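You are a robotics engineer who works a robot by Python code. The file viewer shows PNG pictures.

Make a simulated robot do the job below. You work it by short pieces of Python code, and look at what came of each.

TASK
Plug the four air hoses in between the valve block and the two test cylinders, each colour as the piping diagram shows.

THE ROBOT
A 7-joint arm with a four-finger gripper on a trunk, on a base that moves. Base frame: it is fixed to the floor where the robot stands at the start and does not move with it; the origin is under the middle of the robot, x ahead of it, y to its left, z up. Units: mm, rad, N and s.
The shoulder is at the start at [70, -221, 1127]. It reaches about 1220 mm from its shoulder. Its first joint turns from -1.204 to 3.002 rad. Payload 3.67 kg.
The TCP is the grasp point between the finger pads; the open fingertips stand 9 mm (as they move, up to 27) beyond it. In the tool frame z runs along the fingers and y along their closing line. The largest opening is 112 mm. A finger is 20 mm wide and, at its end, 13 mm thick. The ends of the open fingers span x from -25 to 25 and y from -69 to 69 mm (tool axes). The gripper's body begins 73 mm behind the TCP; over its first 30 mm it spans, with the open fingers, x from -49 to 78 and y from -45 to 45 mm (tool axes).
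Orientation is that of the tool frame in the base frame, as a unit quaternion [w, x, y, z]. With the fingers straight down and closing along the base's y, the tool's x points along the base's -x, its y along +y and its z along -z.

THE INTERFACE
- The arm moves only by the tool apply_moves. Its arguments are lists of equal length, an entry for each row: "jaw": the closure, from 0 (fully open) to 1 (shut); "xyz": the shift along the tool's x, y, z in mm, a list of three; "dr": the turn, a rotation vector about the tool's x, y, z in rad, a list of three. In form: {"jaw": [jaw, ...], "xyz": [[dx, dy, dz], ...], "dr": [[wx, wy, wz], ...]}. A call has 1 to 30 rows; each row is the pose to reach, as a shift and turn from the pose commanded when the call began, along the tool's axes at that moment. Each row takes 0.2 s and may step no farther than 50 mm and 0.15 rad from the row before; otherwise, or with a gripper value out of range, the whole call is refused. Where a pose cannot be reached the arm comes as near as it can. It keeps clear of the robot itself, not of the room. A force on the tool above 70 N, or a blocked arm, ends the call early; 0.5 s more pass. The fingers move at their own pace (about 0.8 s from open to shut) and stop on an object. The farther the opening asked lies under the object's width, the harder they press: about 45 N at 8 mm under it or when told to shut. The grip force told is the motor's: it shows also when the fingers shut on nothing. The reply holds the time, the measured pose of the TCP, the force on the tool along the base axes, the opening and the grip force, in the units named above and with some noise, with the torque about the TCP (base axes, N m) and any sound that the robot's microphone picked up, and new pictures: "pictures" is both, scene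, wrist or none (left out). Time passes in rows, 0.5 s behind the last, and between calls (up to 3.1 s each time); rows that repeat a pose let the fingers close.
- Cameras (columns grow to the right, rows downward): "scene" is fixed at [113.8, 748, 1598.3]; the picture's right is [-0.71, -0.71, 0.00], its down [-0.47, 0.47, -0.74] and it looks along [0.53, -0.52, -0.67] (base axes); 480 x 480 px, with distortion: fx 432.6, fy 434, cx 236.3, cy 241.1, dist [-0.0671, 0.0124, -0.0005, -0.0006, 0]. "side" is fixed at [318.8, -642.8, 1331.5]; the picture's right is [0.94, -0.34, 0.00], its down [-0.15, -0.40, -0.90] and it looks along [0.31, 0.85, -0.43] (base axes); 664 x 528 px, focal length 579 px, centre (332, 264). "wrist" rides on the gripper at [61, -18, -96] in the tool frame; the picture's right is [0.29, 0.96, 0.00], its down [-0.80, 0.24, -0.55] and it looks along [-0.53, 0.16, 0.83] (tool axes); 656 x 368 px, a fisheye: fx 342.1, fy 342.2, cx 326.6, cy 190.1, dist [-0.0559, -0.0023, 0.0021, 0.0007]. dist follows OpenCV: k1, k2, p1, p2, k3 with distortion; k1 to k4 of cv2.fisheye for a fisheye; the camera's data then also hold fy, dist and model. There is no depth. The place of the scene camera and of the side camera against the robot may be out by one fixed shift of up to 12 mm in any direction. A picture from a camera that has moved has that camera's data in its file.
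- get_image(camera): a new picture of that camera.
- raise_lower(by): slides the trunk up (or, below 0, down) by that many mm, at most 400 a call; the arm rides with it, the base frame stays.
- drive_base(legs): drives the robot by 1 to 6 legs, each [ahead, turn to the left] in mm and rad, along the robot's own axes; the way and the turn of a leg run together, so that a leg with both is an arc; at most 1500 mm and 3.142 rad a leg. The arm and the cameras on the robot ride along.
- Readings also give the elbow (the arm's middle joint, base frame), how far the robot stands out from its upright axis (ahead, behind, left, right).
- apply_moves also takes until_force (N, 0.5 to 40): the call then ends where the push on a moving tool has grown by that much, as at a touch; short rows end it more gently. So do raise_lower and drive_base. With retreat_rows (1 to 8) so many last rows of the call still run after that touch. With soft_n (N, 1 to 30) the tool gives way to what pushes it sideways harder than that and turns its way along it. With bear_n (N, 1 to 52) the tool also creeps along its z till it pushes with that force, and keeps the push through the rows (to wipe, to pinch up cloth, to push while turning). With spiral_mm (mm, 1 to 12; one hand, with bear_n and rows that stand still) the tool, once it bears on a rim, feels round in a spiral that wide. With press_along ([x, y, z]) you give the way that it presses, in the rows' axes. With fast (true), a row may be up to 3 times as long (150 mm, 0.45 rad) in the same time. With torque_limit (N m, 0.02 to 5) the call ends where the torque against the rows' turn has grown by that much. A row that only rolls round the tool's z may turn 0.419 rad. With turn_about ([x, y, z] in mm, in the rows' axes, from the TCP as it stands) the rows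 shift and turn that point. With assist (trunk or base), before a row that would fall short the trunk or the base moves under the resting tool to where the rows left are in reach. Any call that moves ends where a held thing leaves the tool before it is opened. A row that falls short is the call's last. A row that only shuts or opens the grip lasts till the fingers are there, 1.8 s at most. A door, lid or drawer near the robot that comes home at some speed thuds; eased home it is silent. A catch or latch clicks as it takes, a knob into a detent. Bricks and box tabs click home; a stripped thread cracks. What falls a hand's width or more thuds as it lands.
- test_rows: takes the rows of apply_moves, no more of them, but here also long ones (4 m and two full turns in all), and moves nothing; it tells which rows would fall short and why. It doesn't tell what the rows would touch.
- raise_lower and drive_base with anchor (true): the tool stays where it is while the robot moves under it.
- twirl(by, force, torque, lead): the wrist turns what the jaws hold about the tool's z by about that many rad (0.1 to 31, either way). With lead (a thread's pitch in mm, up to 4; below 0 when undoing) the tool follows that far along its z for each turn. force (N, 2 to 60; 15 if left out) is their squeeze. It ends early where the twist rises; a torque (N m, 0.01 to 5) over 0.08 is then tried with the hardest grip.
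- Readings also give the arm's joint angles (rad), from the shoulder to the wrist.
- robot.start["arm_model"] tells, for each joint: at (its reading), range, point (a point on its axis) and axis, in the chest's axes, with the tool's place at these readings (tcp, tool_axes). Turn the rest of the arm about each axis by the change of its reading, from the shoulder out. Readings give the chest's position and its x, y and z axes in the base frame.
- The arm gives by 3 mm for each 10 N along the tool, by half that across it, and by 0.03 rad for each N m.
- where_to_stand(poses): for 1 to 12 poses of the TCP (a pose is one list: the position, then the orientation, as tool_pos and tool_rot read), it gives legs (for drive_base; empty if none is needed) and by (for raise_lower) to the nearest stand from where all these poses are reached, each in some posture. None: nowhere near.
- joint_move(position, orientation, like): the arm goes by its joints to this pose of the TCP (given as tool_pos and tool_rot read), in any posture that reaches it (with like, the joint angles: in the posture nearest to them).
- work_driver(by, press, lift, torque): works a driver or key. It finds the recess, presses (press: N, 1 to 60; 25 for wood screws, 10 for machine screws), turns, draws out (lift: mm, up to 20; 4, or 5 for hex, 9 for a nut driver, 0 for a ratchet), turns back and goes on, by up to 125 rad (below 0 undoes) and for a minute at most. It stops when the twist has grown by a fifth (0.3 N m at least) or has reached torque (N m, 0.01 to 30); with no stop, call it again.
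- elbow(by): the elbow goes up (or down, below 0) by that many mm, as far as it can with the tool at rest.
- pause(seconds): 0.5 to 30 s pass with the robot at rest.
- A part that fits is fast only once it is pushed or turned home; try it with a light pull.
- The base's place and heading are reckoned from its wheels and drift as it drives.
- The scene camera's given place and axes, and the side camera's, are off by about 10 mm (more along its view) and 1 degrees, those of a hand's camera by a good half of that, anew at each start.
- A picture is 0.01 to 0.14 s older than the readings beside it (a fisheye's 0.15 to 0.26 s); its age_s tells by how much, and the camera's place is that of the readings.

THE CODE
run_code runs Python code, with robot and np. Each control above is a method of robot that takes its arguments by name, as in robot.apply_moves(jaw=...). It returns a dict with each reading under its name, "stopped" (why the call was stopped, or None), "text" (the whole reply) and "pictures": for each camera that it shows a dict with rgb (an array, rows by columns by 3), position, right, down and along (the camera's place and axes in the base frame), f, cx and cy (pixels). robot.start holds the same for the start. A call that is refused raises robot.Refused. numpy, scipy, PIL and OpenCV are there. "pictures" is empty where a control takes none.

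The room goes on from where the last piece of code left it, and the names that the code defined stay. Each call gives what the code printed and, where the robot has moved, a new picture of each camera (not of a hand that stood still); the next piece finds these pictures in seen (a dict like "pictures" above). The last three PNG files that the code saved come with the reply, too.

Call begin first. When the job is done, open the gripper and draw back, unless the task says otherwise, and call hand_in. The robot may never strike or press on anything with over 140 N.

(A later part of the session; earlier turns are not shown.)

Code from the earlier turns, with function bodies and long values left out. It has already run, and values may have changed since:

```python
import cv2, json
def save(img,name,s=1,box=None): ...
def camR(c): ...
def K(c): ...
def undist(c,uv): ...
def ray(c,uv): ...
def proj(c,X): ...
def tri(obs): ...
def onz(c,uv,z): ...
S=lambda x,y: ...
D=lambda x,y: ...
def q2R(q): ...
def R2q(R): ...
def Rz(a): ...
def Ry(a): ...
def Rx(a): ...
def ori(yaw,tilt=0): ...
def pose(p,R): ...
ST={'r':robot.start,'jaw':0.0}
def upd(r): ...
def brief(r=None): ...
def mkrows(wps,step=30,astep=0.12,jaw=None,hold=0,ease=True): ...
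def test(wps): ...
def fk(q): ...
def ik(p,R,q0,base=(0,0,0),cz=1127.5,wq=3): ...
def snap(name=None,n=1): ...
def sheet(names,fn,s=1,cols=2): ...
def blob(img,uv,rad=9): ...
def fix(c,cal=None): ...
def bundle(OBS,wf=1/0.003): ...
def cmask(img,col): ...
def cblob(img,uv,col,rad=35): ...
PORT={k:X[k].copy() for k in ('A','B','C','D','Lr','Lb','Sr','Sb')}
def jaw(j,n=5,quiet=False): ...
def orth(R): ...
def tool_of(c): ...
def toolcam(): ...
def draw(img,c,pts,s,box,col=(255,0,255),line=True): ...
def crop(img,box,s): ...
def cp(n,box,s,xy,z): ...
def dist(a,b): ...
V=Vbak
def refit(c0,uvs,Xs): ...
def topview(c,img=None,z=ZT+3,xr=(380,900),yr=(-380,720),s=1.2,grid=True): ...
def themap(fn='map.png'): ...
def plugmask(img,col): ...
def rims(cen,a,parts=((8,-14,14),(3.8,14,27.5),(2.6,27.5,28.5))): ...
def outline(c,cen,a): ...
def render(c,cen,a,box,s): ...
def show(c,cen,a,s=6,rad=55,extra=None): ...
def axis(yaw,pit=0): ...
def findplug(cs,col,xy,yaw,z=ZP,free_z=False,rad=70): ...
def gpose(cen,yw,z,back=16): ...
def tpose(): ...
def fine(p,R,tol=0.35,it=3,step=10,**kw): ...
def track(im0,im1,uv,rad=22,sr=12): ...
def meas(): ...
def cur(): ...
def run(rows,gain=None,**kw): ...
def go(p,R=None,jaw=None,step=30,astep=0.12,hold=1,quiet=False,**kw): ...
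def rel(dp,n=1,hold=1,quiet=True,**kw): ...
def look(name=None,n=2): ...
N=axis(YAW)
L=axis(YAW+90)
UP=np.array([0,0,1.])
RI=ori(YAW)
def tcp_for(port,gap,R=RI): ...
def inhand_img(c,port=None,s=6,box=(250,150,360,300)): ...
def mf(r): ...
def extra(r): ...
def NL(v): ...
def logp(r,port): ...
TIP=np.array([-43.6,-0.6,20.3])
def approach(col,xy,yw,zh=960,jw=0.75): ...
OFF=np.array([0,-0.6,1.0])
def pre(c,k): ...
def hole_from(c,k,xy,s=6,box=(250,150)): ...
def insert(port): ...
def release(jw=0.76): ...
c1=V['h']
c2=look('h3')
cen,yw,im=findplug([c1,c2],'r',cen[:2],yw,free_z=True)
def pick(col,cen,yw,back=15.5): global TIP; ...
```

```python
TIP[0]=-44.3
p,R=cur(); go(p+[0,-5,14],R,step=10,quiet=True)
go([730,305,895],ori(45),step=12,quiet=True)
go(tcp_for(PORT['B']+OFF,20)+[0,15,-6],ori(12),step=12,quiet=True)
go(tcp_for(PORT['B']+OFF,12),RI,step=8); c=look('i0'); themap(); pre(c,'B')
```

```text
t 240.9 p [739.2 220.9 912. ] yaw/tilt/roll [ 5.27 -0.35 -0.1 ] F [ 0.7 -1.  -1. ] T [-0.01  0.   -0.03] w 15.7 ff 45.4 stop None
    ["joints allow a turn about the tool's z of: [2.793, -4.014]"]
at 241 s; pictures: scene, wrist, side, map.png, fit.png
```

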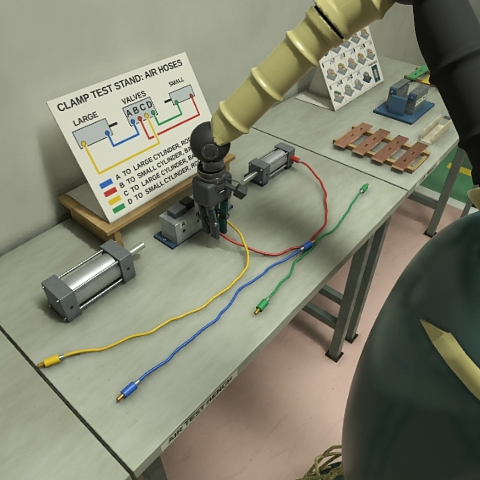

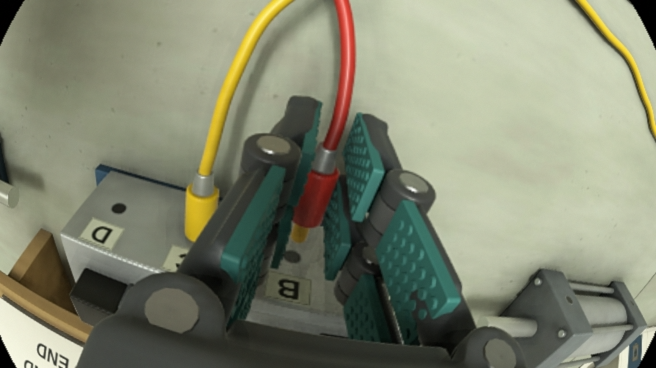

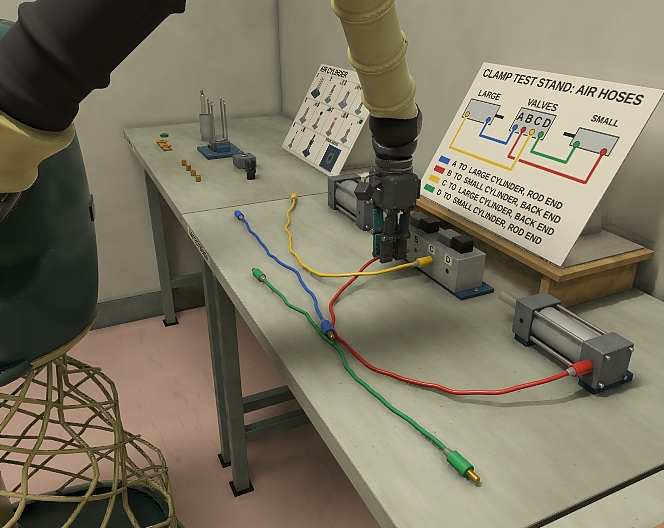

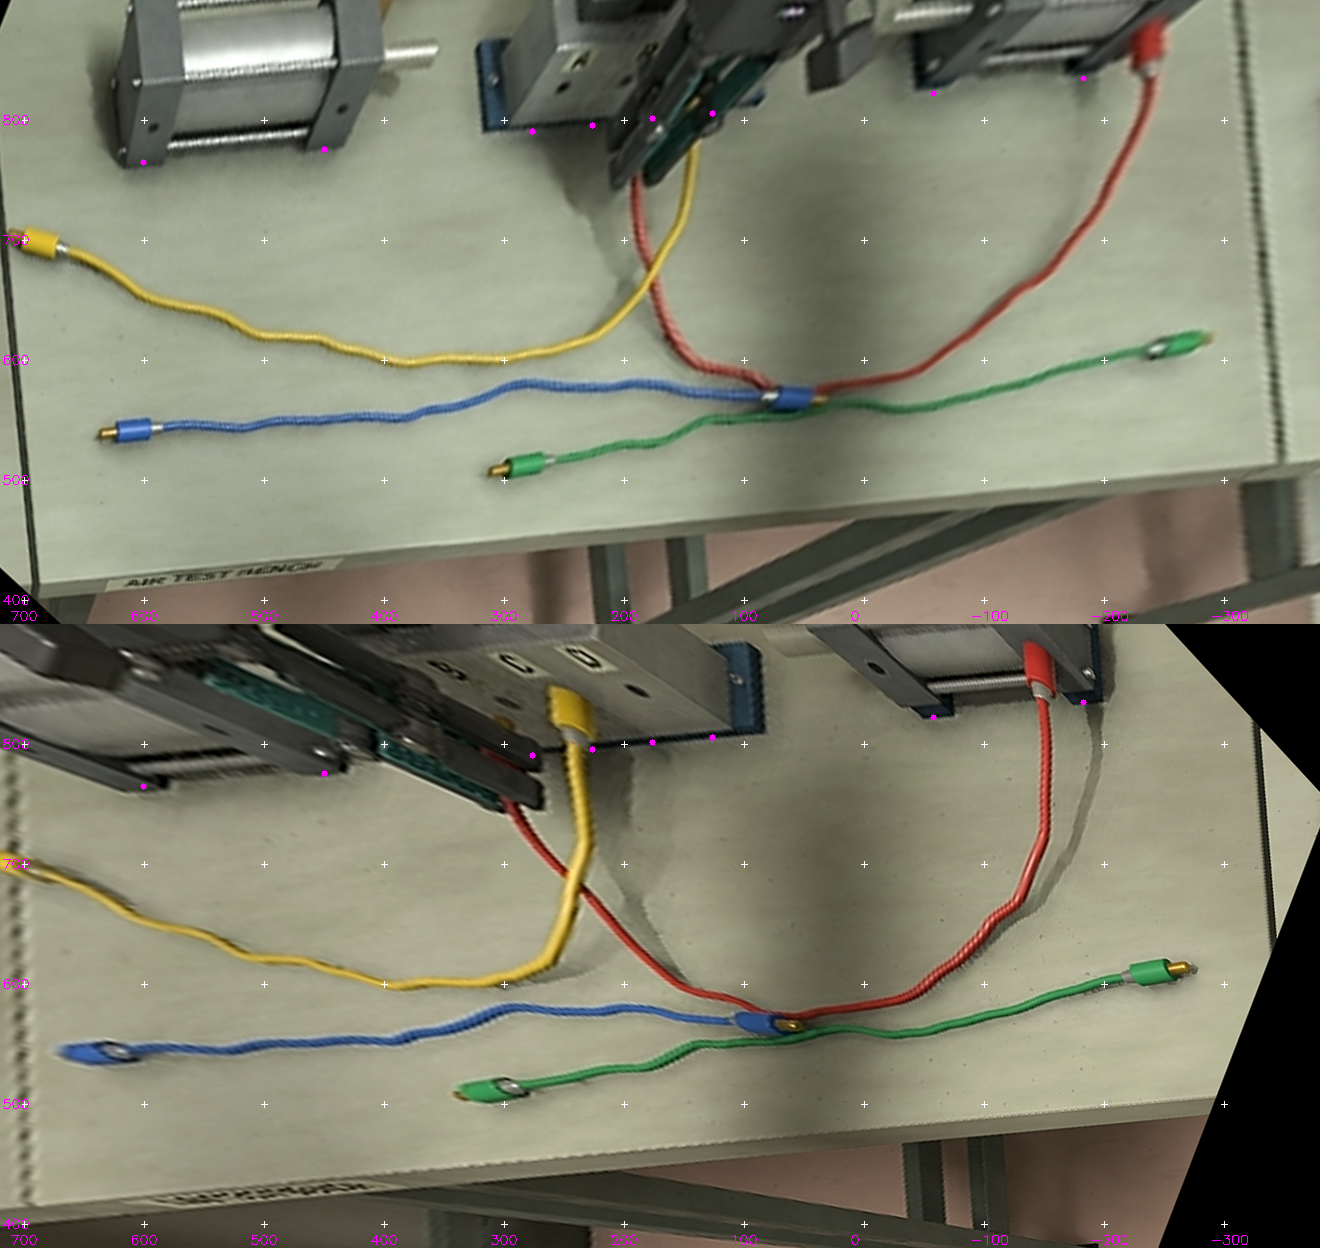

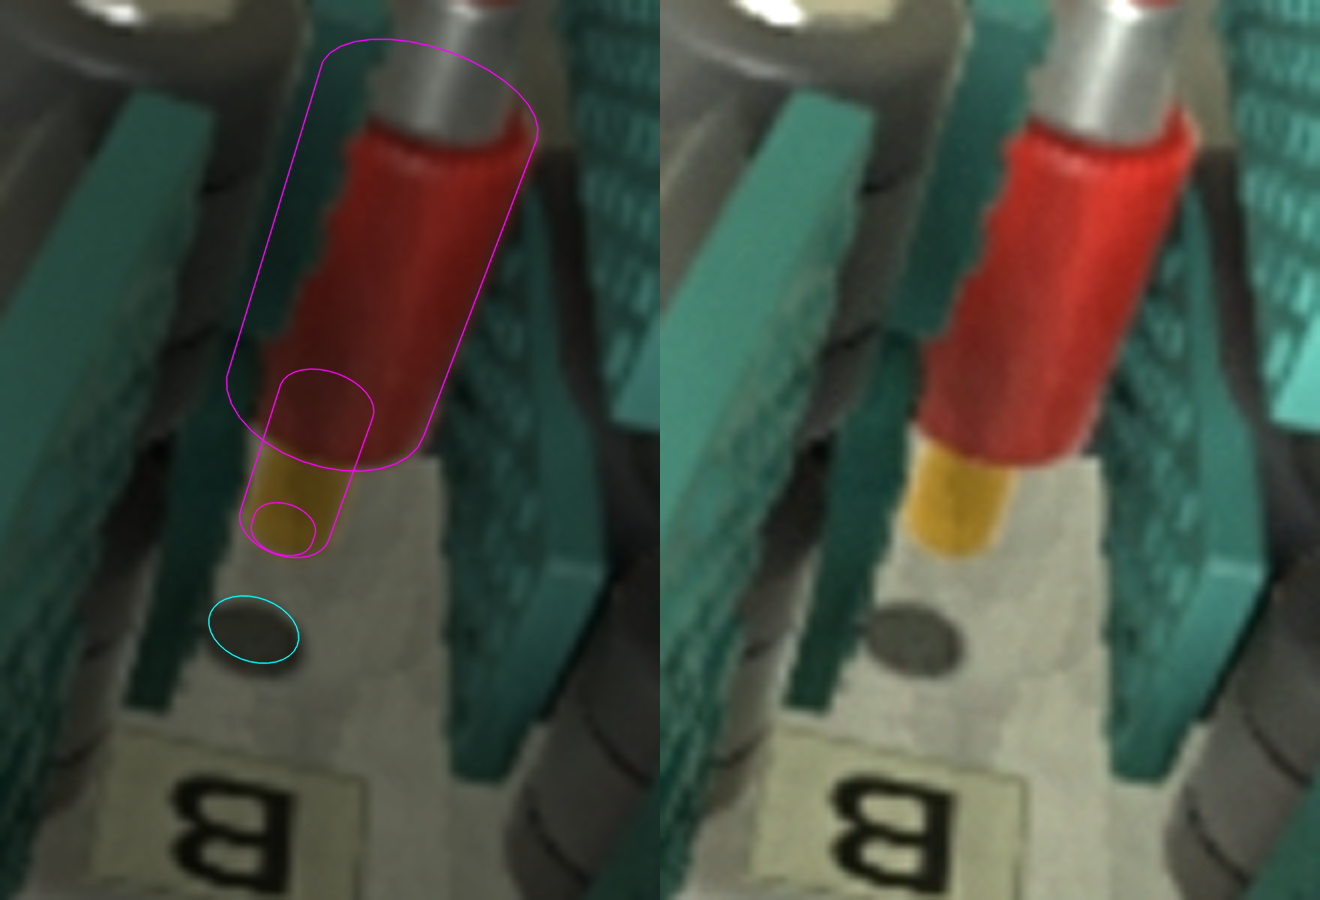

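```python
TIP[1]=-0.35
h=hole_from(c,'B',(254,640)); h[2]=(h[2]+PORT['B'][2])/2+0.8
if insert(h): release()
```

```text
hole shift [-0.    0.17  1.36]
cmd [-2.5  0.   0. ] meas [-2.36 -0.59  0.32] F [-0.46 -0.66  0.  ] w 15.7 []
cmd [-1.  0.  0.] meas [-0.34 -0.45 -0.61] F [ 0.07  0.09 -0.68] w 15.7 []
cmd [ 0.5 -0.   0. ] meas [ 0.73 -1.71  0.79] F [ 0.03 -0.08 -0.37] w 15.7 []
cmd [ 2. -0.  0.] meas [ 1.72 -0.82  0.92] F [-1.22 -0.01 -0.24] w 15.7 []
cmd [ 3.5 -0.   0. ] meas [ 1.45 -0.88  0.41] F [-4.71  0.93 -0.88] w 15.7 []
cmd [5.   0.14 0.  ] meas [ 1.52 -0.58  0.61] F [-11.1   -0.54  -0.5 ] w 15.7 []
snap False
at 247 s; pictures: scene, wrist, side
```

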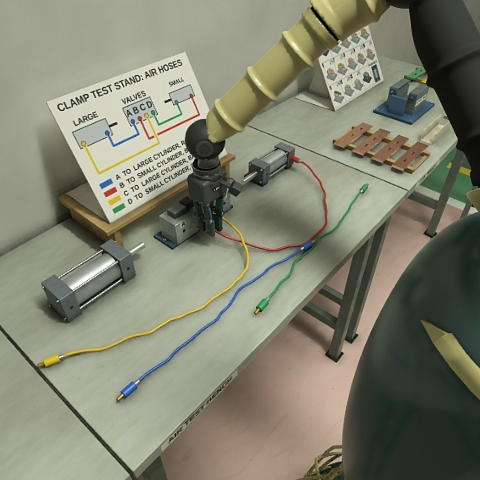

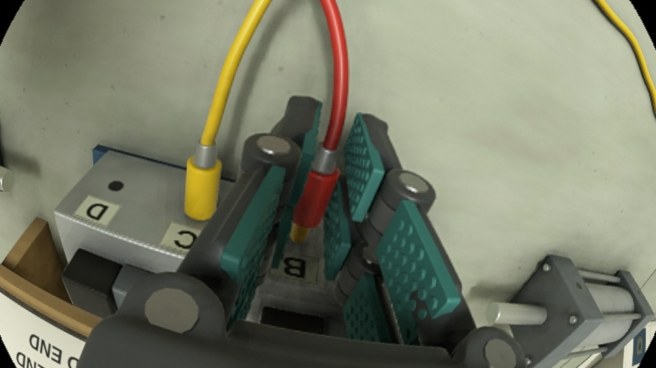

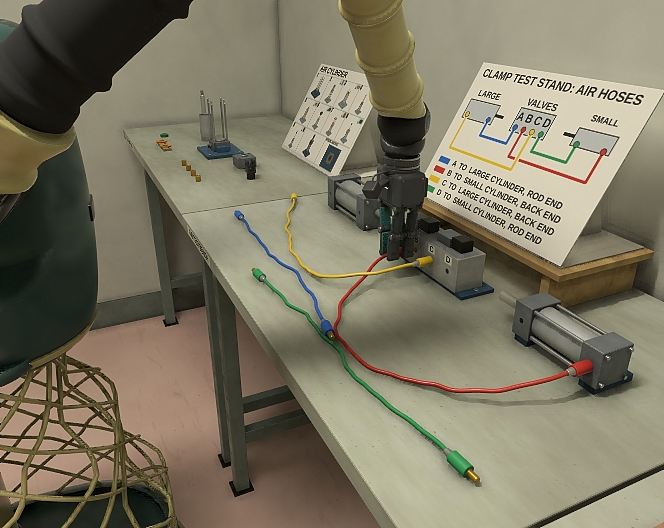

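```python
c1=look('i1'); r=rel(-N*4,hold=3,gain=0); logp(r,h); c2=look('i2',4); r=rel(-N*6,hold=3,gain=0); logp(r,h); c3=look('i3',4)
def br(c,g=1.8): return np.clip(c['rgb'].astype(float)*g,0,255).astype(np.uint8)
save(np.hstack([crop(br(c),(272,205,327,280),10) for c in (c1,c2,c3)]),'fit.png')
s=robot.get_image(camera='side')['pictures']['side']['rgb']; save(crop(s,(370,220,450,290),10),'a.png')
```

```text
cmd [1.   0.14 0.  ] meas [ 2.37 -0.07 -0.06] F [-0.54  0.12 -0.26] w 15.7 []
cmd [-5.    0.14  0.  ] meas [-4.75 -0.04  0.69] F [-0.14  0.45 -0.52] w 15.7 []
at 251 s; pictures: scene, wrist, side, fit.png, a.png
```

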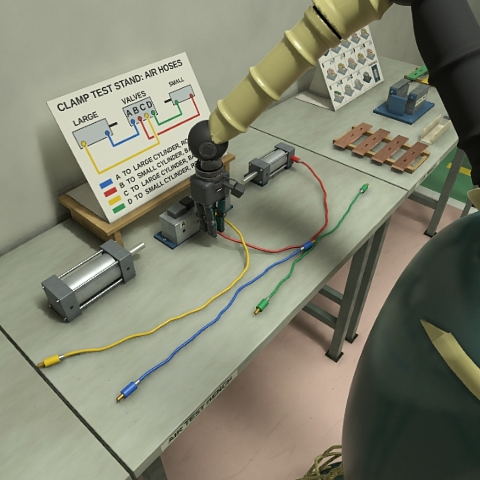

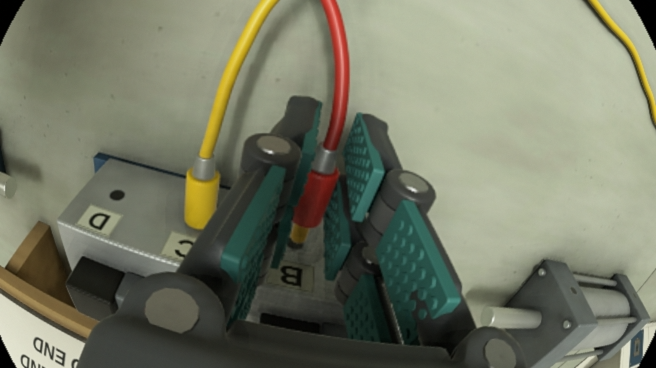

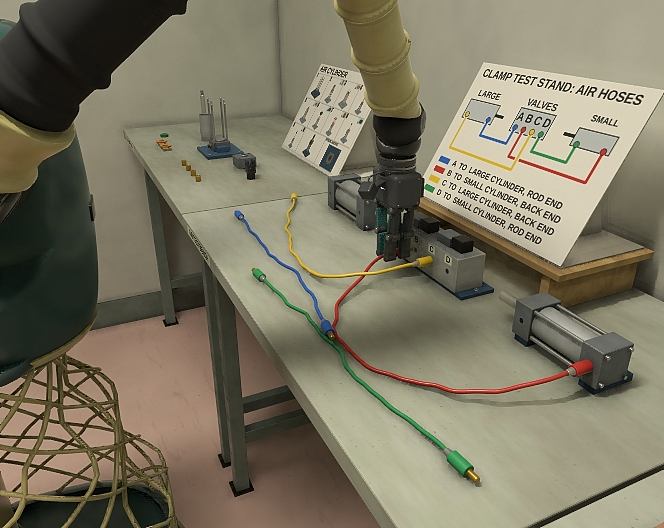

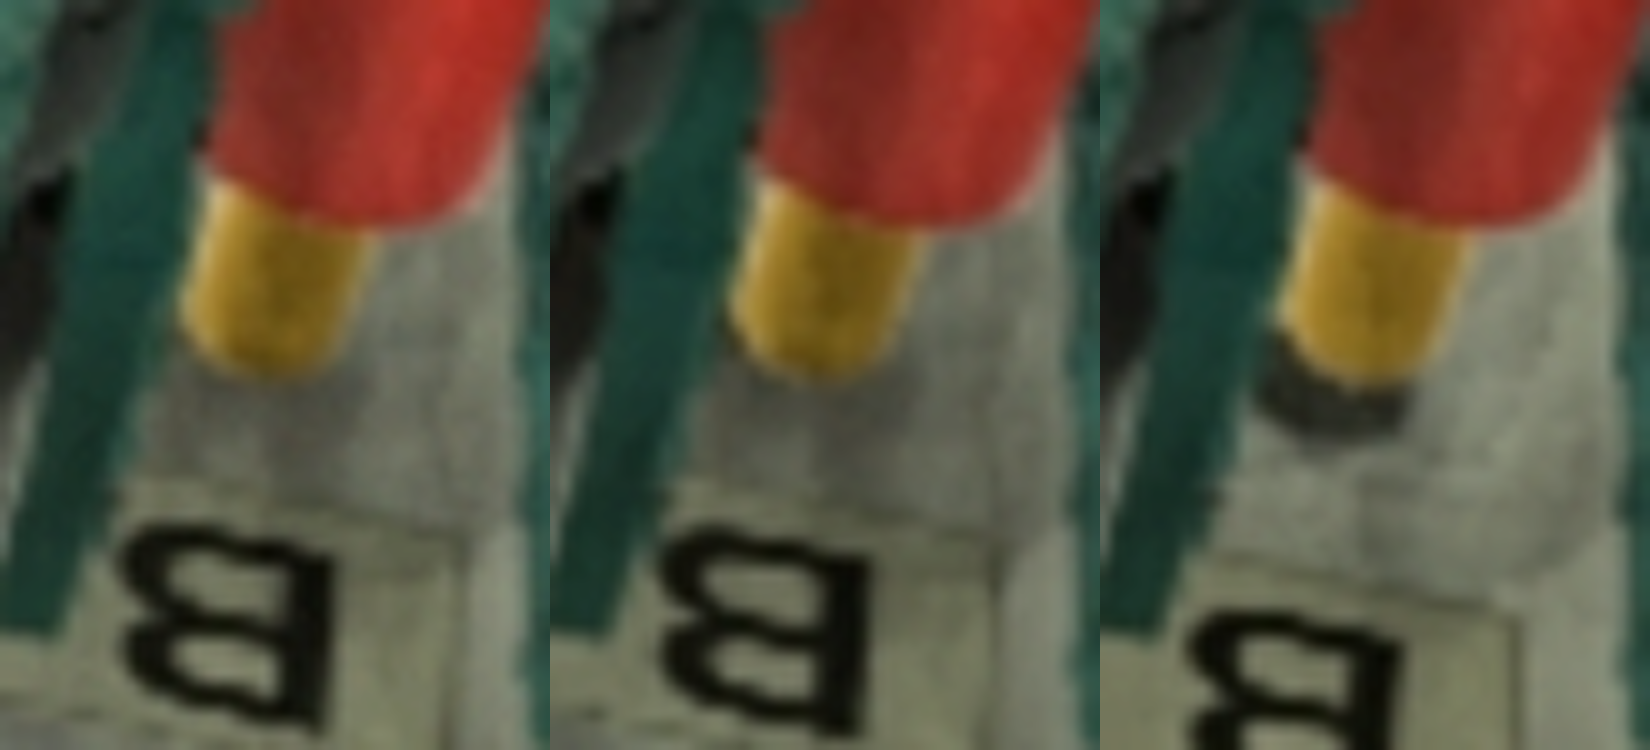

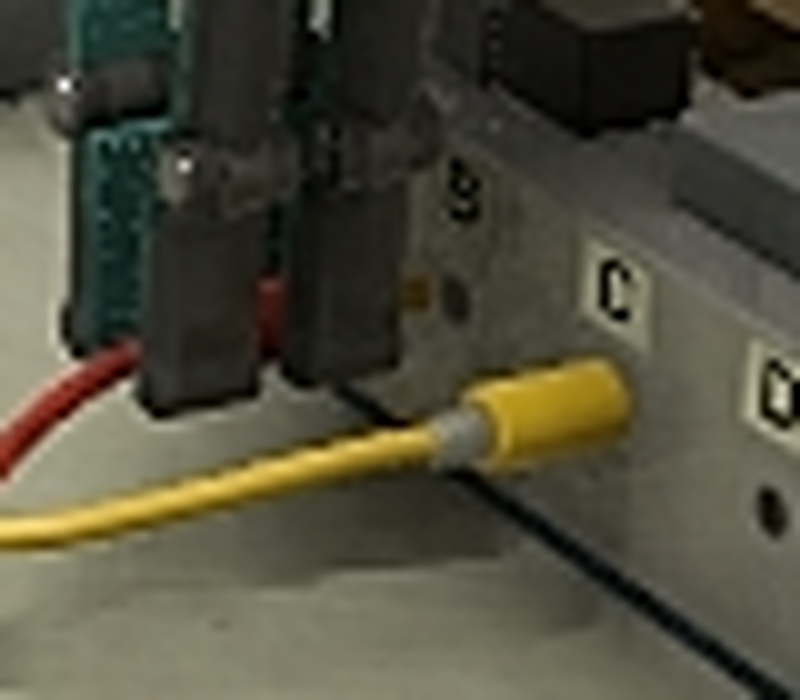

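```python
h2=h+N*1.3-UP*2.1-0.1*L
if insert(h2): release()
print(h2-PORT['B'])
```

```text
cmd [-2.5  0.   0. ] meas [-2.87 -0.01 -0.26] F [ 0.42 -0.84 -0.3 ] w 15.7 []
cmd [-1.  0.  0.] meas [-0.66 -0.59  0.33] F [ 0.17  0.09 -0.26] w 15.7 []
cmd [ 0.5 -0.   0. ] meas [0.09 0.11 0.04] F [-0.11 -0.16 -0.36] w 15.7 []
cmd [ 2. -0.  0.] meas [ 2.07 -1.25  0.45] F [-0.08  0.08 -0.88] w 15.7 []
cmd [ 3.5 -0.   0. ] meas [ 4.34 -1.   -0.44] F [-1.68 -1.05 -1.52] w 15.7 []
cmd [ 5.   -0.16 -0.23] meas [ 4.45 -0.57 -0.88] F [-3.41  0.27 -2.38] w 15.7 []
cmd [ 6.5  -0.16 -0.58] meas [ 4.8  -0.72 -0.03] F [-4.82  0.31 -0.1 ] w 15.7 []
cmd [ 8.   -0.16 -0.58] meas [ 7.57 -0.44 -0.48] F [-3.02 -0.67 -0.71] w 15.7 []
cmd [ 9.5  -0.16 -0.58] meas [ 8.64 -0.12 -0.27] F [-5.34 -0.9   0.38] w 15.7 []
cmd [11.   -0.29 -0.58] meas [ 9.97 -0.28 -0.15] F [-7.92  0.44 -0.04] w 15.7 []
cmd [12.5  -0.29 -0.58] meas [ 9.75 -0.87 -0.6 ] F [-9.65  0.22 -1.76] w 15.7 []
cmd [14.   -0.29 -0.85] meas [10.18  0.22 -0.28] F [-11.79  -1.13   0.42] w 15.7 []
cmd [15.5  -0.46 -0.85] meas [12.57 -0.89 -0.07] F [-10.21  -0.66   0.04] w 15.7 []
cmd [17.   -0.46 -0.85] meas [15.44  0.08  0.32] F [-10.76   0.13   0.12] w 15.7 ['heard: snap']
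cmd [18.5  -0.46 -0.85] meas [15.49  0.06  0.3 ] F [-12.18  -0.31   0.06] w 15.7 []
cmd [20.   -0.46 -0.85] meas [14.63  0.01  0.44] F [-16.17   0.22   0.72] w 15.7 []
snap True
cmd [15.15 -0.46 -0.85] meas [15.1  -0.09 -0.42] F [-4.04 -0.99 -0.54] w 15.7 []
cmd [13.95 -0.46 -0.85] meas [15.02 -0.17 -0.5 ] F [-0.97  0.12  0.21] w 15.7 []
cmd [12.75 -0.46 -0.85] meas [15.39 -0.31 -0.77] F [ 2.89  0.49 -0.31] w 15.7 []
cmd [11.55 -0.46 -0.85] meas [14.49 -0.03 -0.27] F [7.29 0.85 0.11] w 15.7 []
cmd [14.32 -0.29 -0.83] meas [14.77 -0.29 -0.19] F [0.26 0.47 0.87] w 15.7 []
holds True
t 273.1 p [767.1 223.4 979.8] yaw/tilt/roll [5.39 0.24 0.22] F [ 0.9 -0.1  0.2] T [-0.04  0.02  0.01] w 27.1 ff 0.0 stop None
    ['mean force: [-0.01, -0.26, 0.14]']
[ 1.29  0.19 -0.62]
at 273 s; pictures: scene, wrist, side, a.png
```

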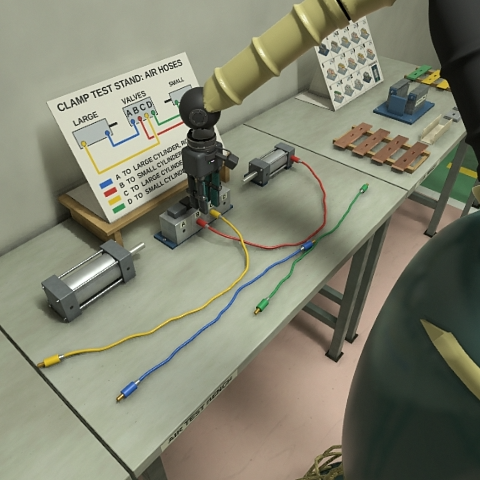

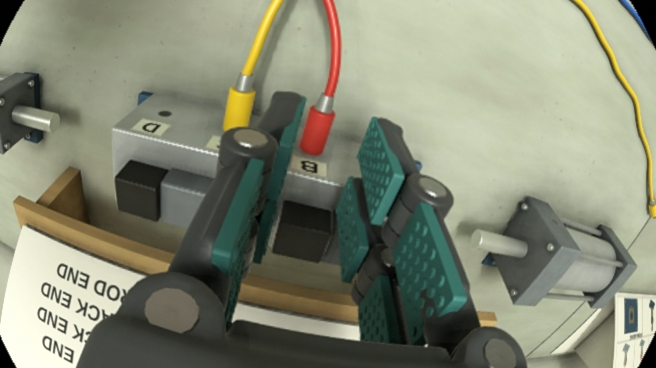

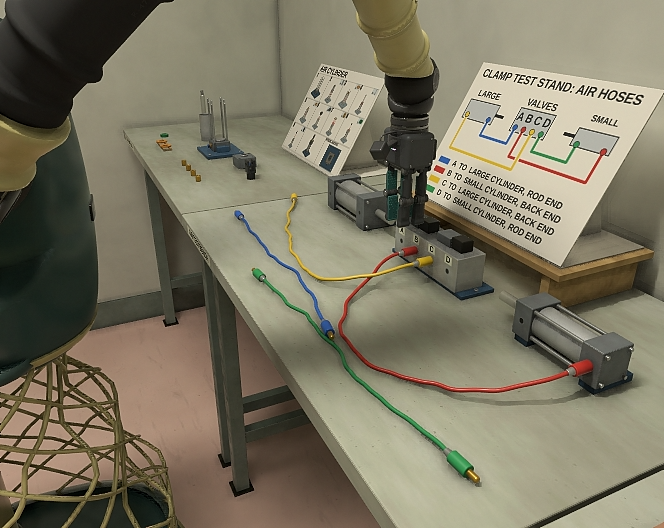

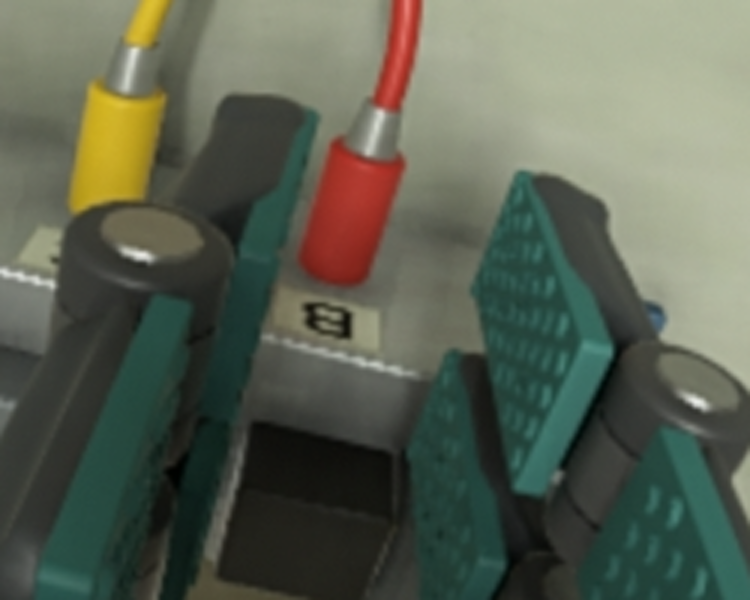

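```python
go([730,260,1000],RI,quiet=True)
test([([692,673,1000],ori(70)),([692,673,878],ori(70)),([710,596,911],ori(5))])
cen,yw=approach('y',(697,686),70,1000); print(ST['r']['joint angles']); themap()
```

```text
every row is in reach
plug y [695.96 687.56 859.5 ] yaw 72.8 score 0.74
[2.105, -0.284, 0.984, 1.393, -0.833, -1.045, 0.072]
at 279 s; pictures: scene, wrist, side, fit.png, map.png
```

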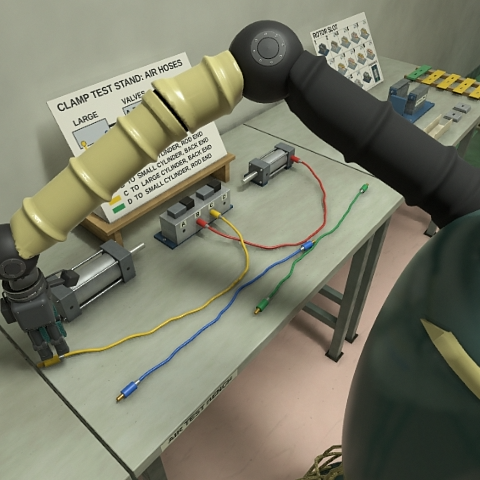

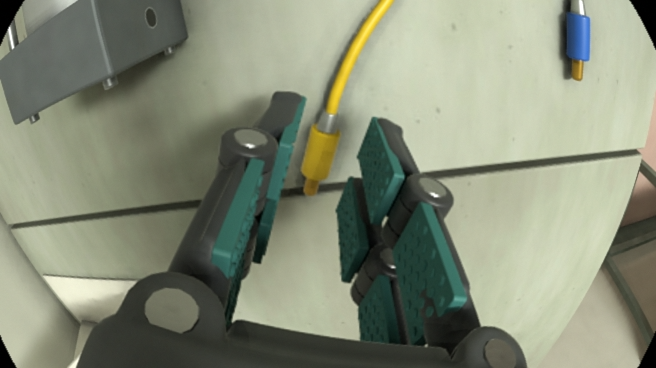

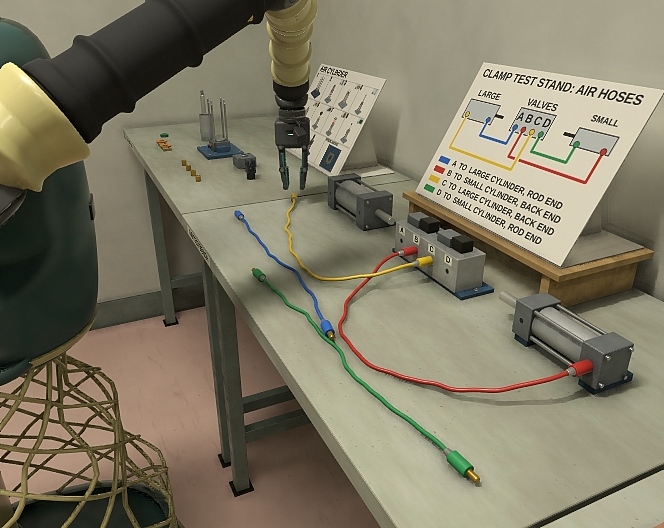

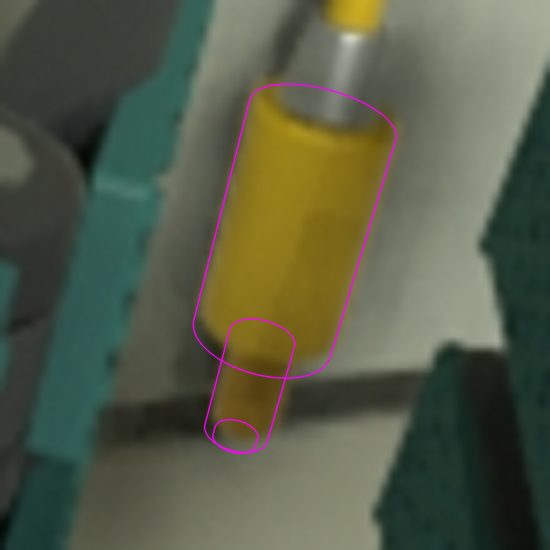

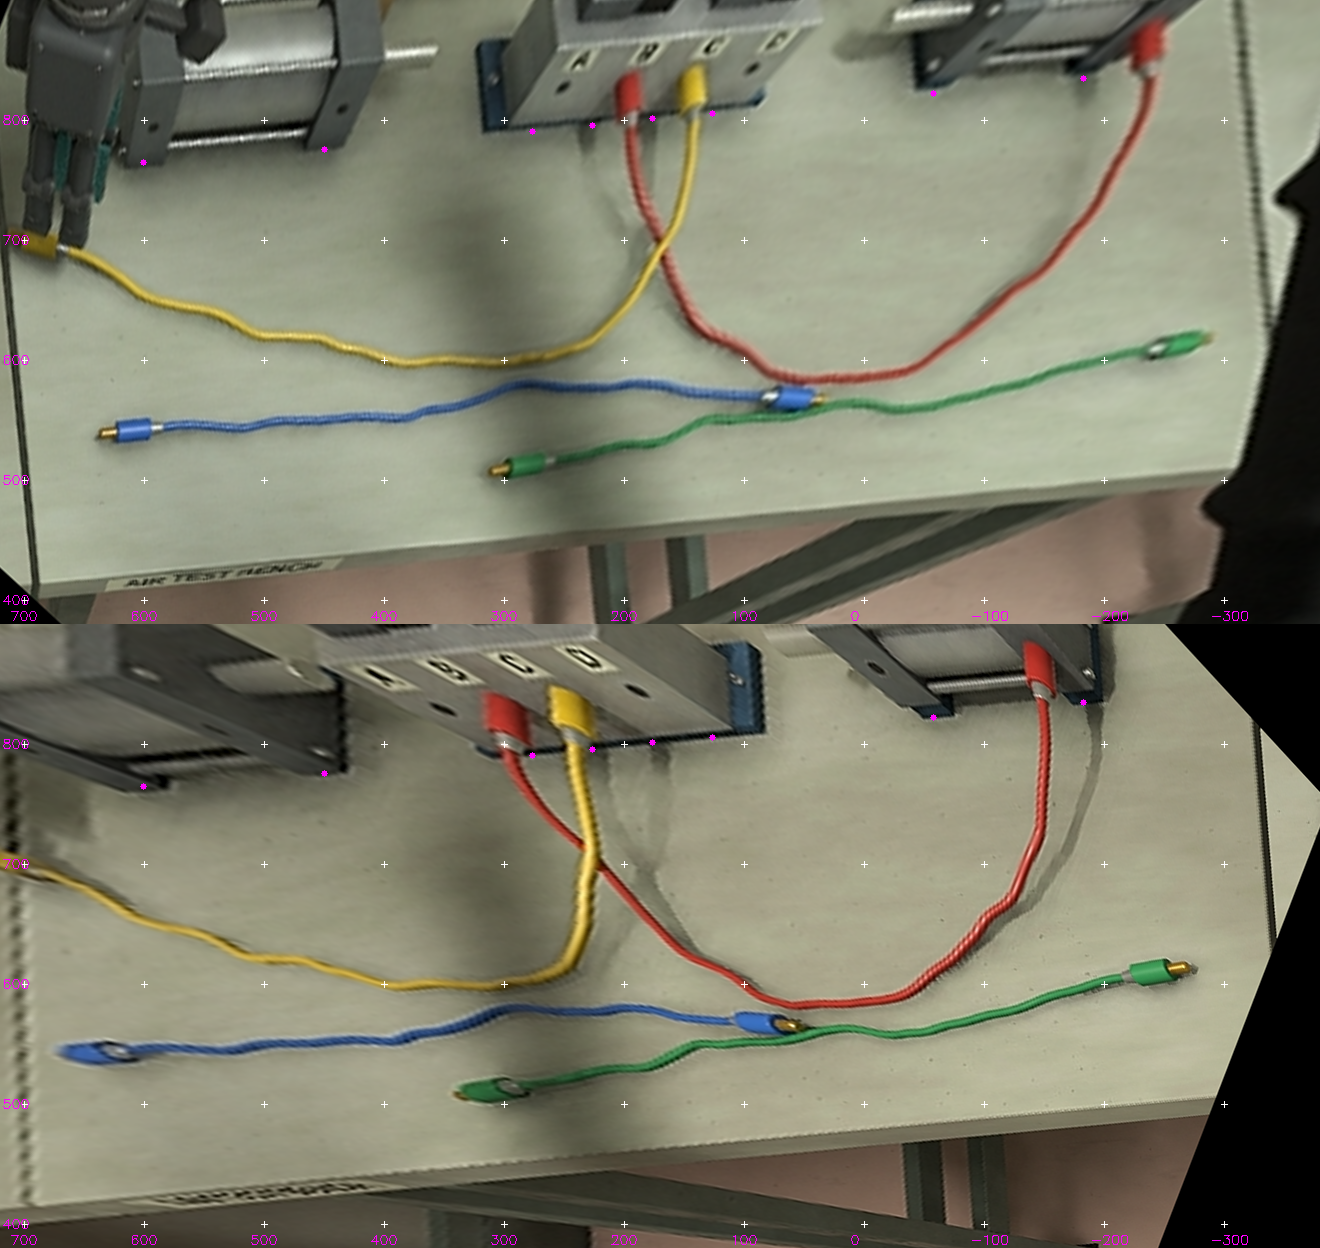

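```python
def render(c,cen,a,box,s):
    m=np.zeros(((box[3]-box[1])*s,(box[2]-box[0])*s),np.uint8)
    cv=lambda h: np.round(((h.reshape(-1,2)-box[:2]+.5)*s-.5)*16).astype(np.int32)
    for h in outline(c,cen,a): cv2.fillConvexPoly(m,cv(h),255,cv2.LINE_AA,4)
    if (c['position']-cen)@a<-14:
        f=np.vstack(rims(cen,a,((5.8,-14,-14.1),(4,-24,-24.1)))); cv2.fillConvexPoly(m,cv(cv2.convexHull(proj(c,f).astype(np.float32))),0,cv2.LINE_AA,4)
    return m.astype(np.float32)/255
cen,yw,im=findplug([V['h']],'y',cen[:2],yw); save(im,'a.png')
pick('y',cen,yw); print(TIP)
```

```text
plug y [695.35 685.63 859.5 ] yaw 73.0 score 0.89
plug y [695.77 685.51 859.5 ] yaw 72.9 score 0.95
touch at 876.8 [0.77 0.05 2.91]
plug y [695.9  686.93 858.07] yaw 73.0 score 0.97
in tool [-16.79   0.25  20.2 ]
t 290.3 p [691.9 670.1 878. ] yaw/tilt/roll [73.17  0.18 -0.14] F [1.  0.4 0.2] T [ 0.07 -0.06 -0.02] w 15.8 ff 45.3 stop None
    ['mean force: [-0.08, -0.01, 0.86]', "joints allow a turn about the tool's z of: [0.873, -3.142]"]
[-45.29  -0.6   20.2 ]
at 291 s; pictures: scene, wrist, side, a.png, fit.png
```

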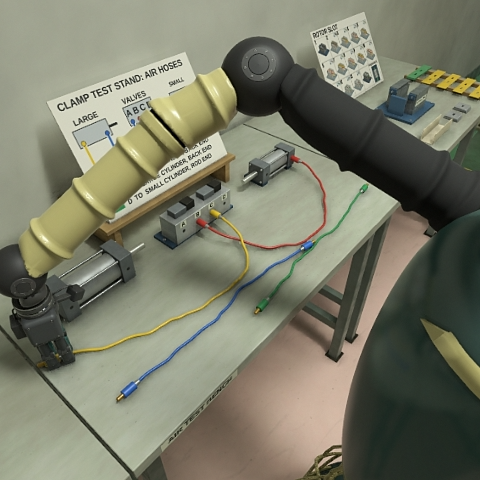

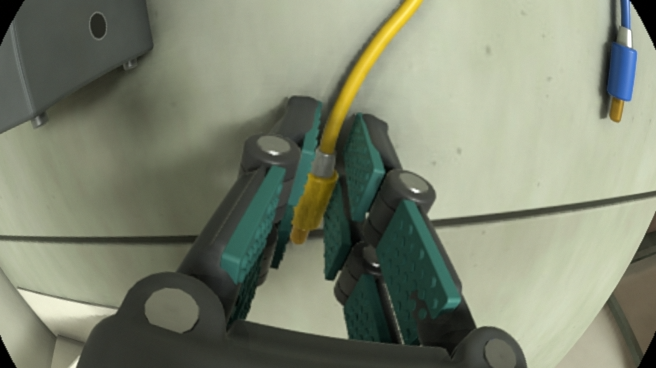

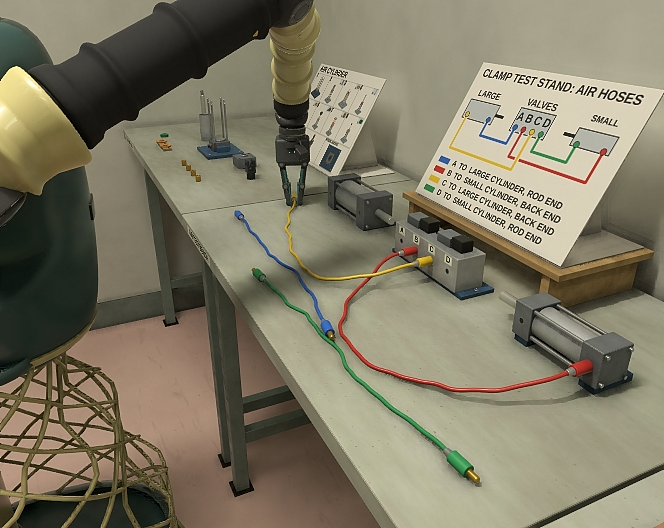

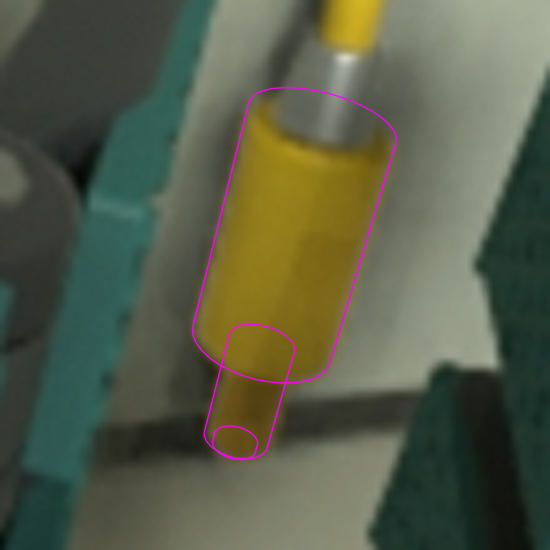

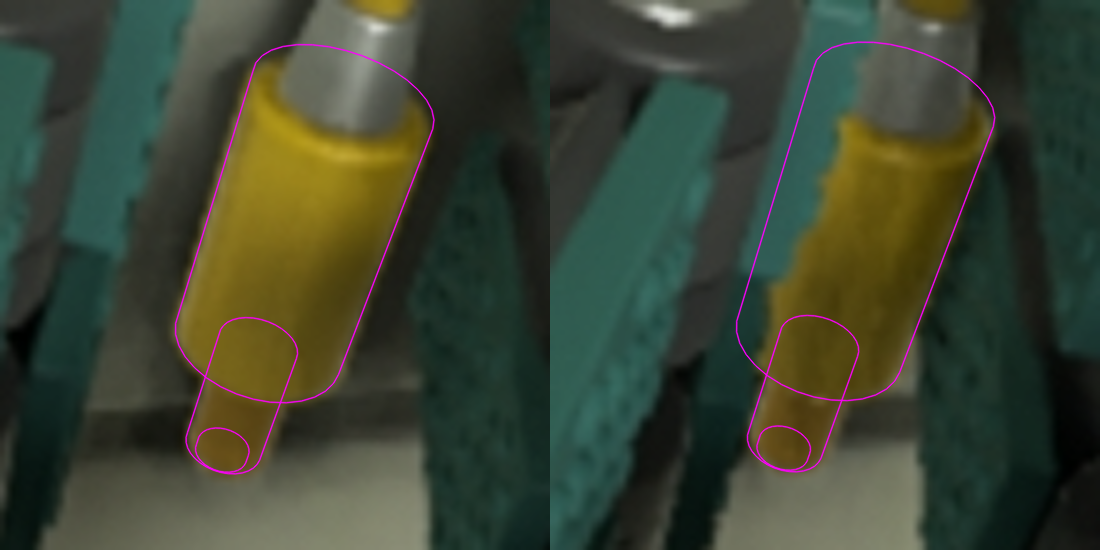

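```python
PORT['Lb'][2]=889.3; PORT['Lr'][2]=889.8; PORT['A'][2]=890.2
p,R=cur(); w1=(p+[0,-4,14],R); w2=([700,635,897],ori(40)); w3=(tcp_for(PORT['Lb'],20),RI); w4=(tcp_for(PORT['Lb'],-20),RI)
r=test([w1,w2,w3,w4])
if 'every row' in r['text']:
    go(*w1,step=10,quiet=True); go(*w2,step=12,quiet=True); go(*w3,step=12,quiet=True)
    go(tcp_for(PORT['Lb'],12),RI,step=8); print(ST['r']['joint angles']); c=look('i0'); themap(); pre(c,'Lb')
```

```text
every row is in reach
t 295.8 p [707.  595.1 907.2] yaw/tilt/roll [ 5.73 -0.22  0.13] F [-0.1  0.1 -1.2] T [-0.02 -0.01 -0.03] w 15.8 ff 44.8 stop None
    ["joints allow a turn about the tool's z of: [0.175, -4.363]"]
[2.257, -0.283, 0.771, 1.524, -0.567, -0.866, 0.995]
at 296 s; pictures: scene, wrist, side, map.png, fit.png
```

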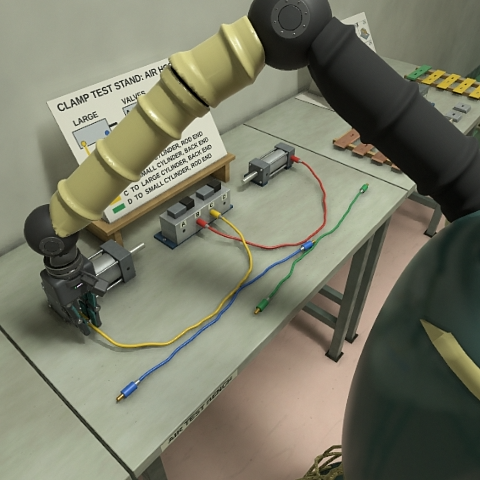

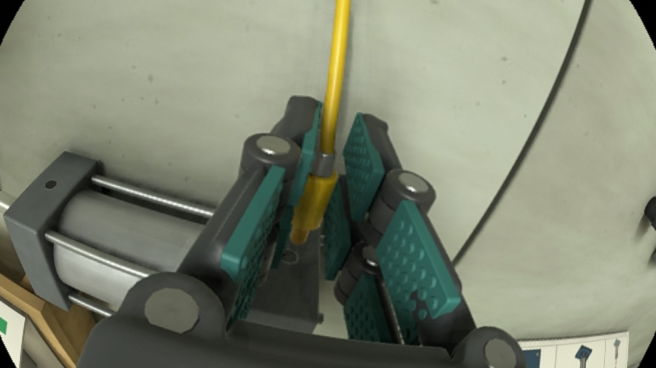

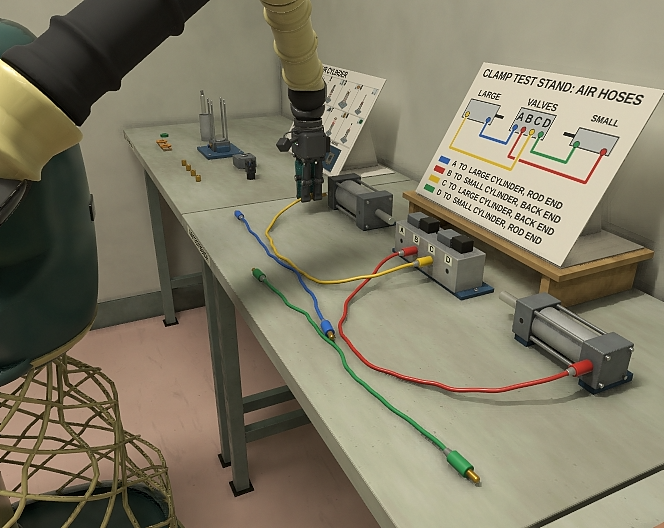

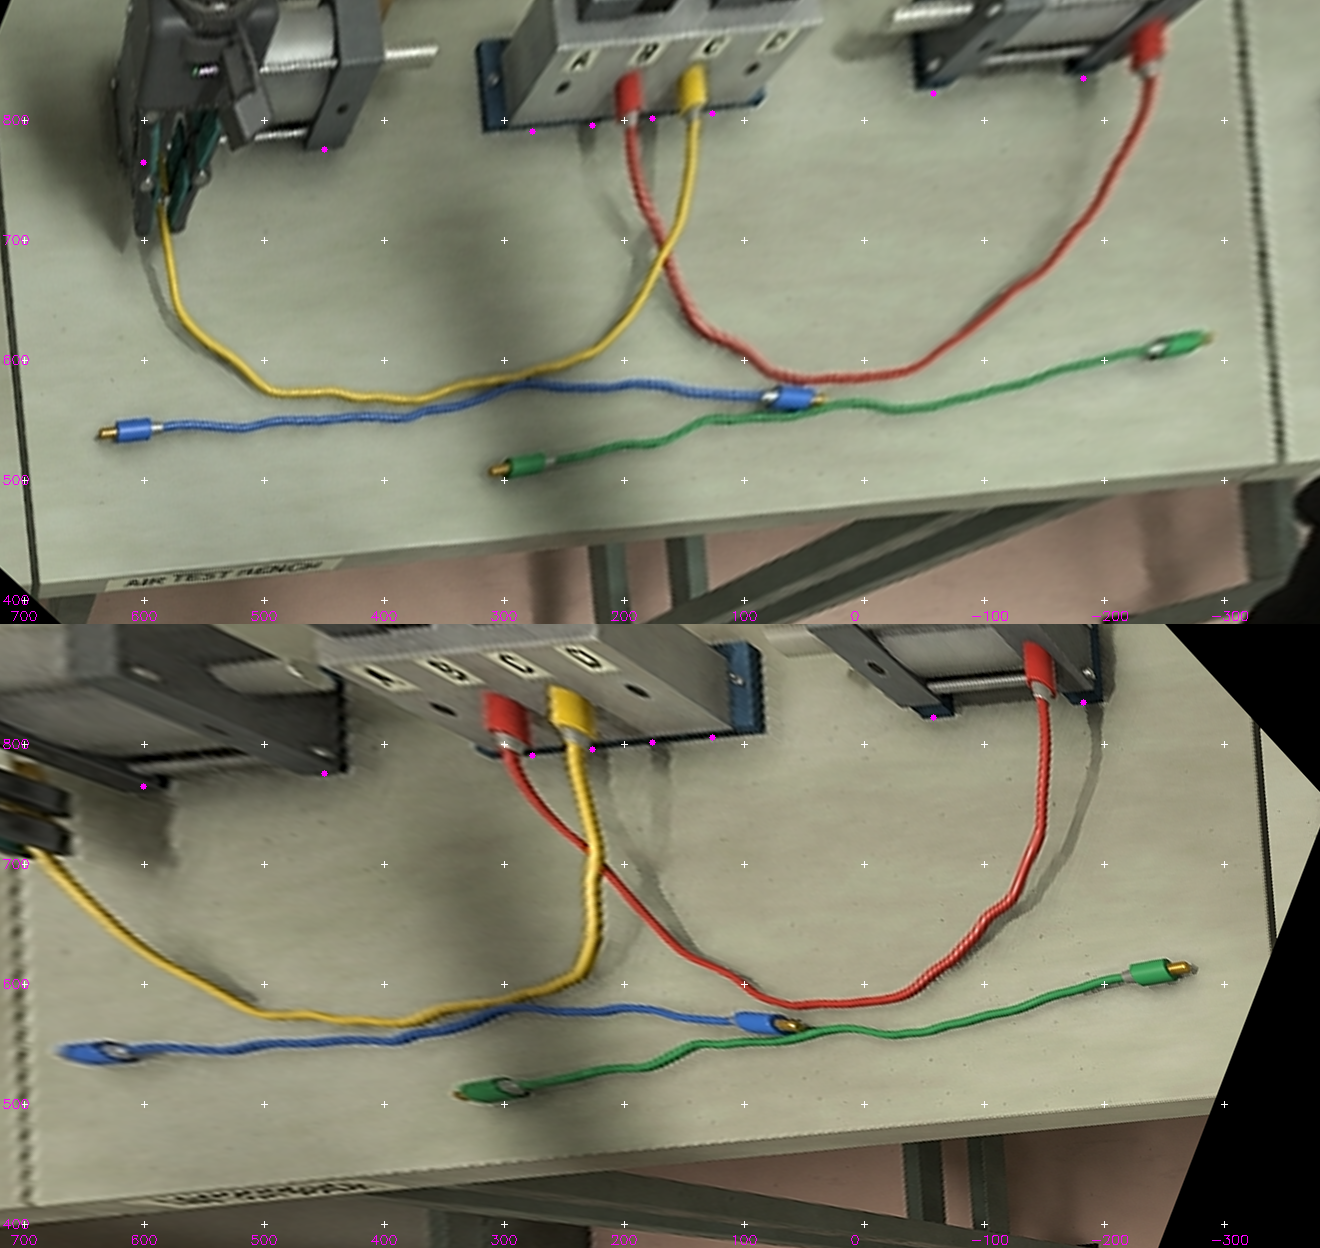

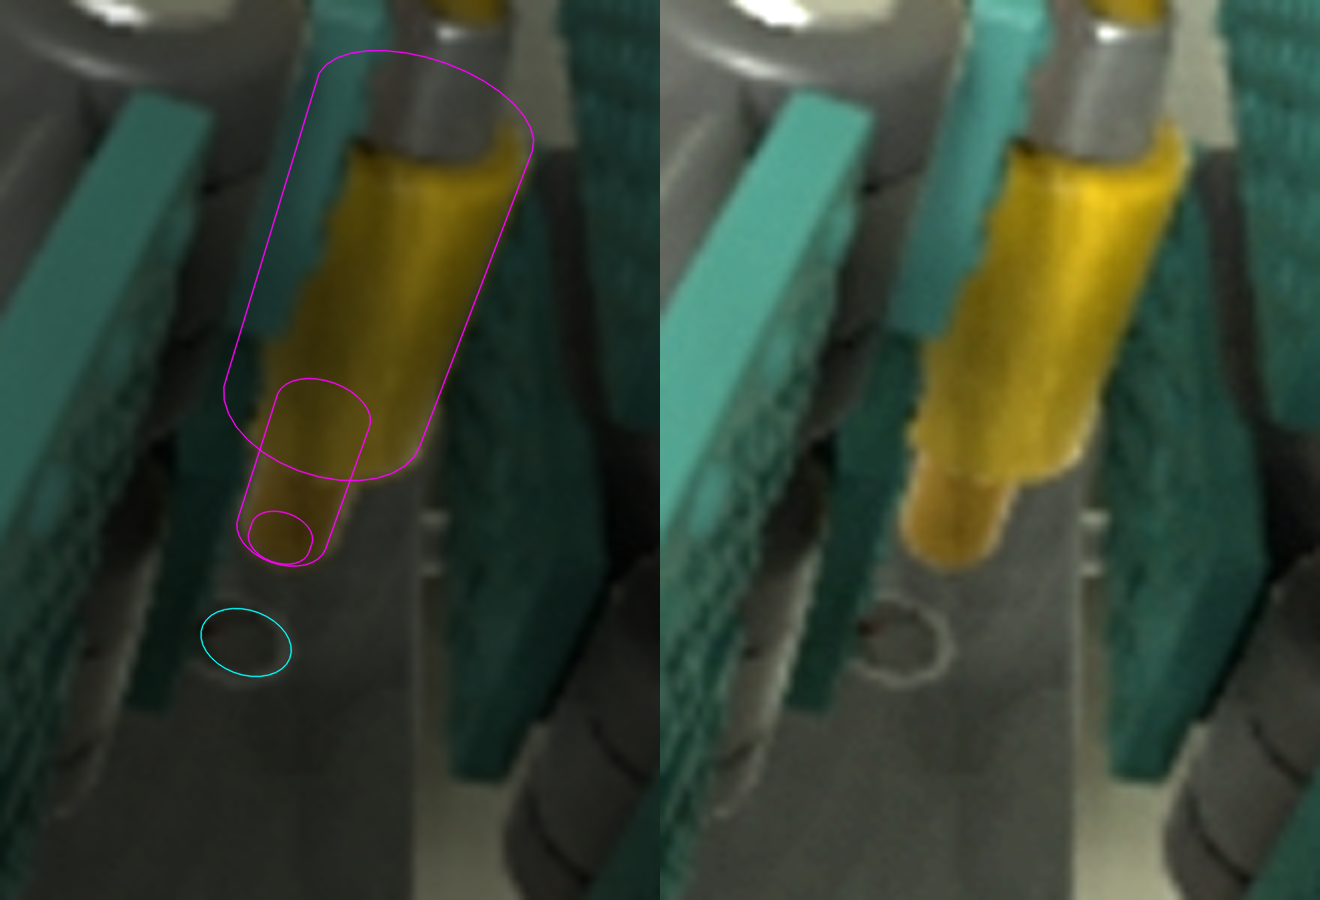

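```python
TIP[1]=-0.2
h=hole_from(c,'Lb',(235,639))
ok=insert(h)
if ok: release()
else:
    c1=look('i1'); r=rel(-N*4,hold=3,gain=0); logp(r,h); c2=look('i2',4); r=rel(-N*6,hold=3,gain=0); logp(r,h); c3=look('i3',4)
    save(np.hstack([crop(br(c,2.2),(272,205,327,280),10) for c in (c1,c2,c3)]),'fit.png')
```

```text
hole shift [ 0.   -0.95 -0.  ]
cmd [-2.5 -0.   0. ] meas [-2.29 -0.19 -1.25] F [-1.11 -1.1   0.1 ] w 15.8 []
cmd [-1.   -0.17  0.  ] meas [-2.73 -0.45 -0.8 ] F [-3.92  0.47 -0.62] w 15.8 []
cmd [ 0.5  -0.17  0.  ] meas [-2.61 -0.44 -0.75] F [-8.04  0.07  0.68] w 15.8 []
cmd [ 2.   -0.17  0.  ] meas [-2.15  0.44 -0.36] F [-11.95  -0.75   0.87] w 15.8 []
snap False
cmd [-2.   -0.17  0.  ] meas [-0.91 -0.36  0.1 ] F [-0.06 -0.14 -0.33] w 15.8 []
cmd [-8.   -0.17  0.  ] meas [-7.94  0.06 -0.62] F [ 0.   -0.08 -0.34] w 15.8 []
at 304 s; pictures: scene, wrist, side, fit.png
```

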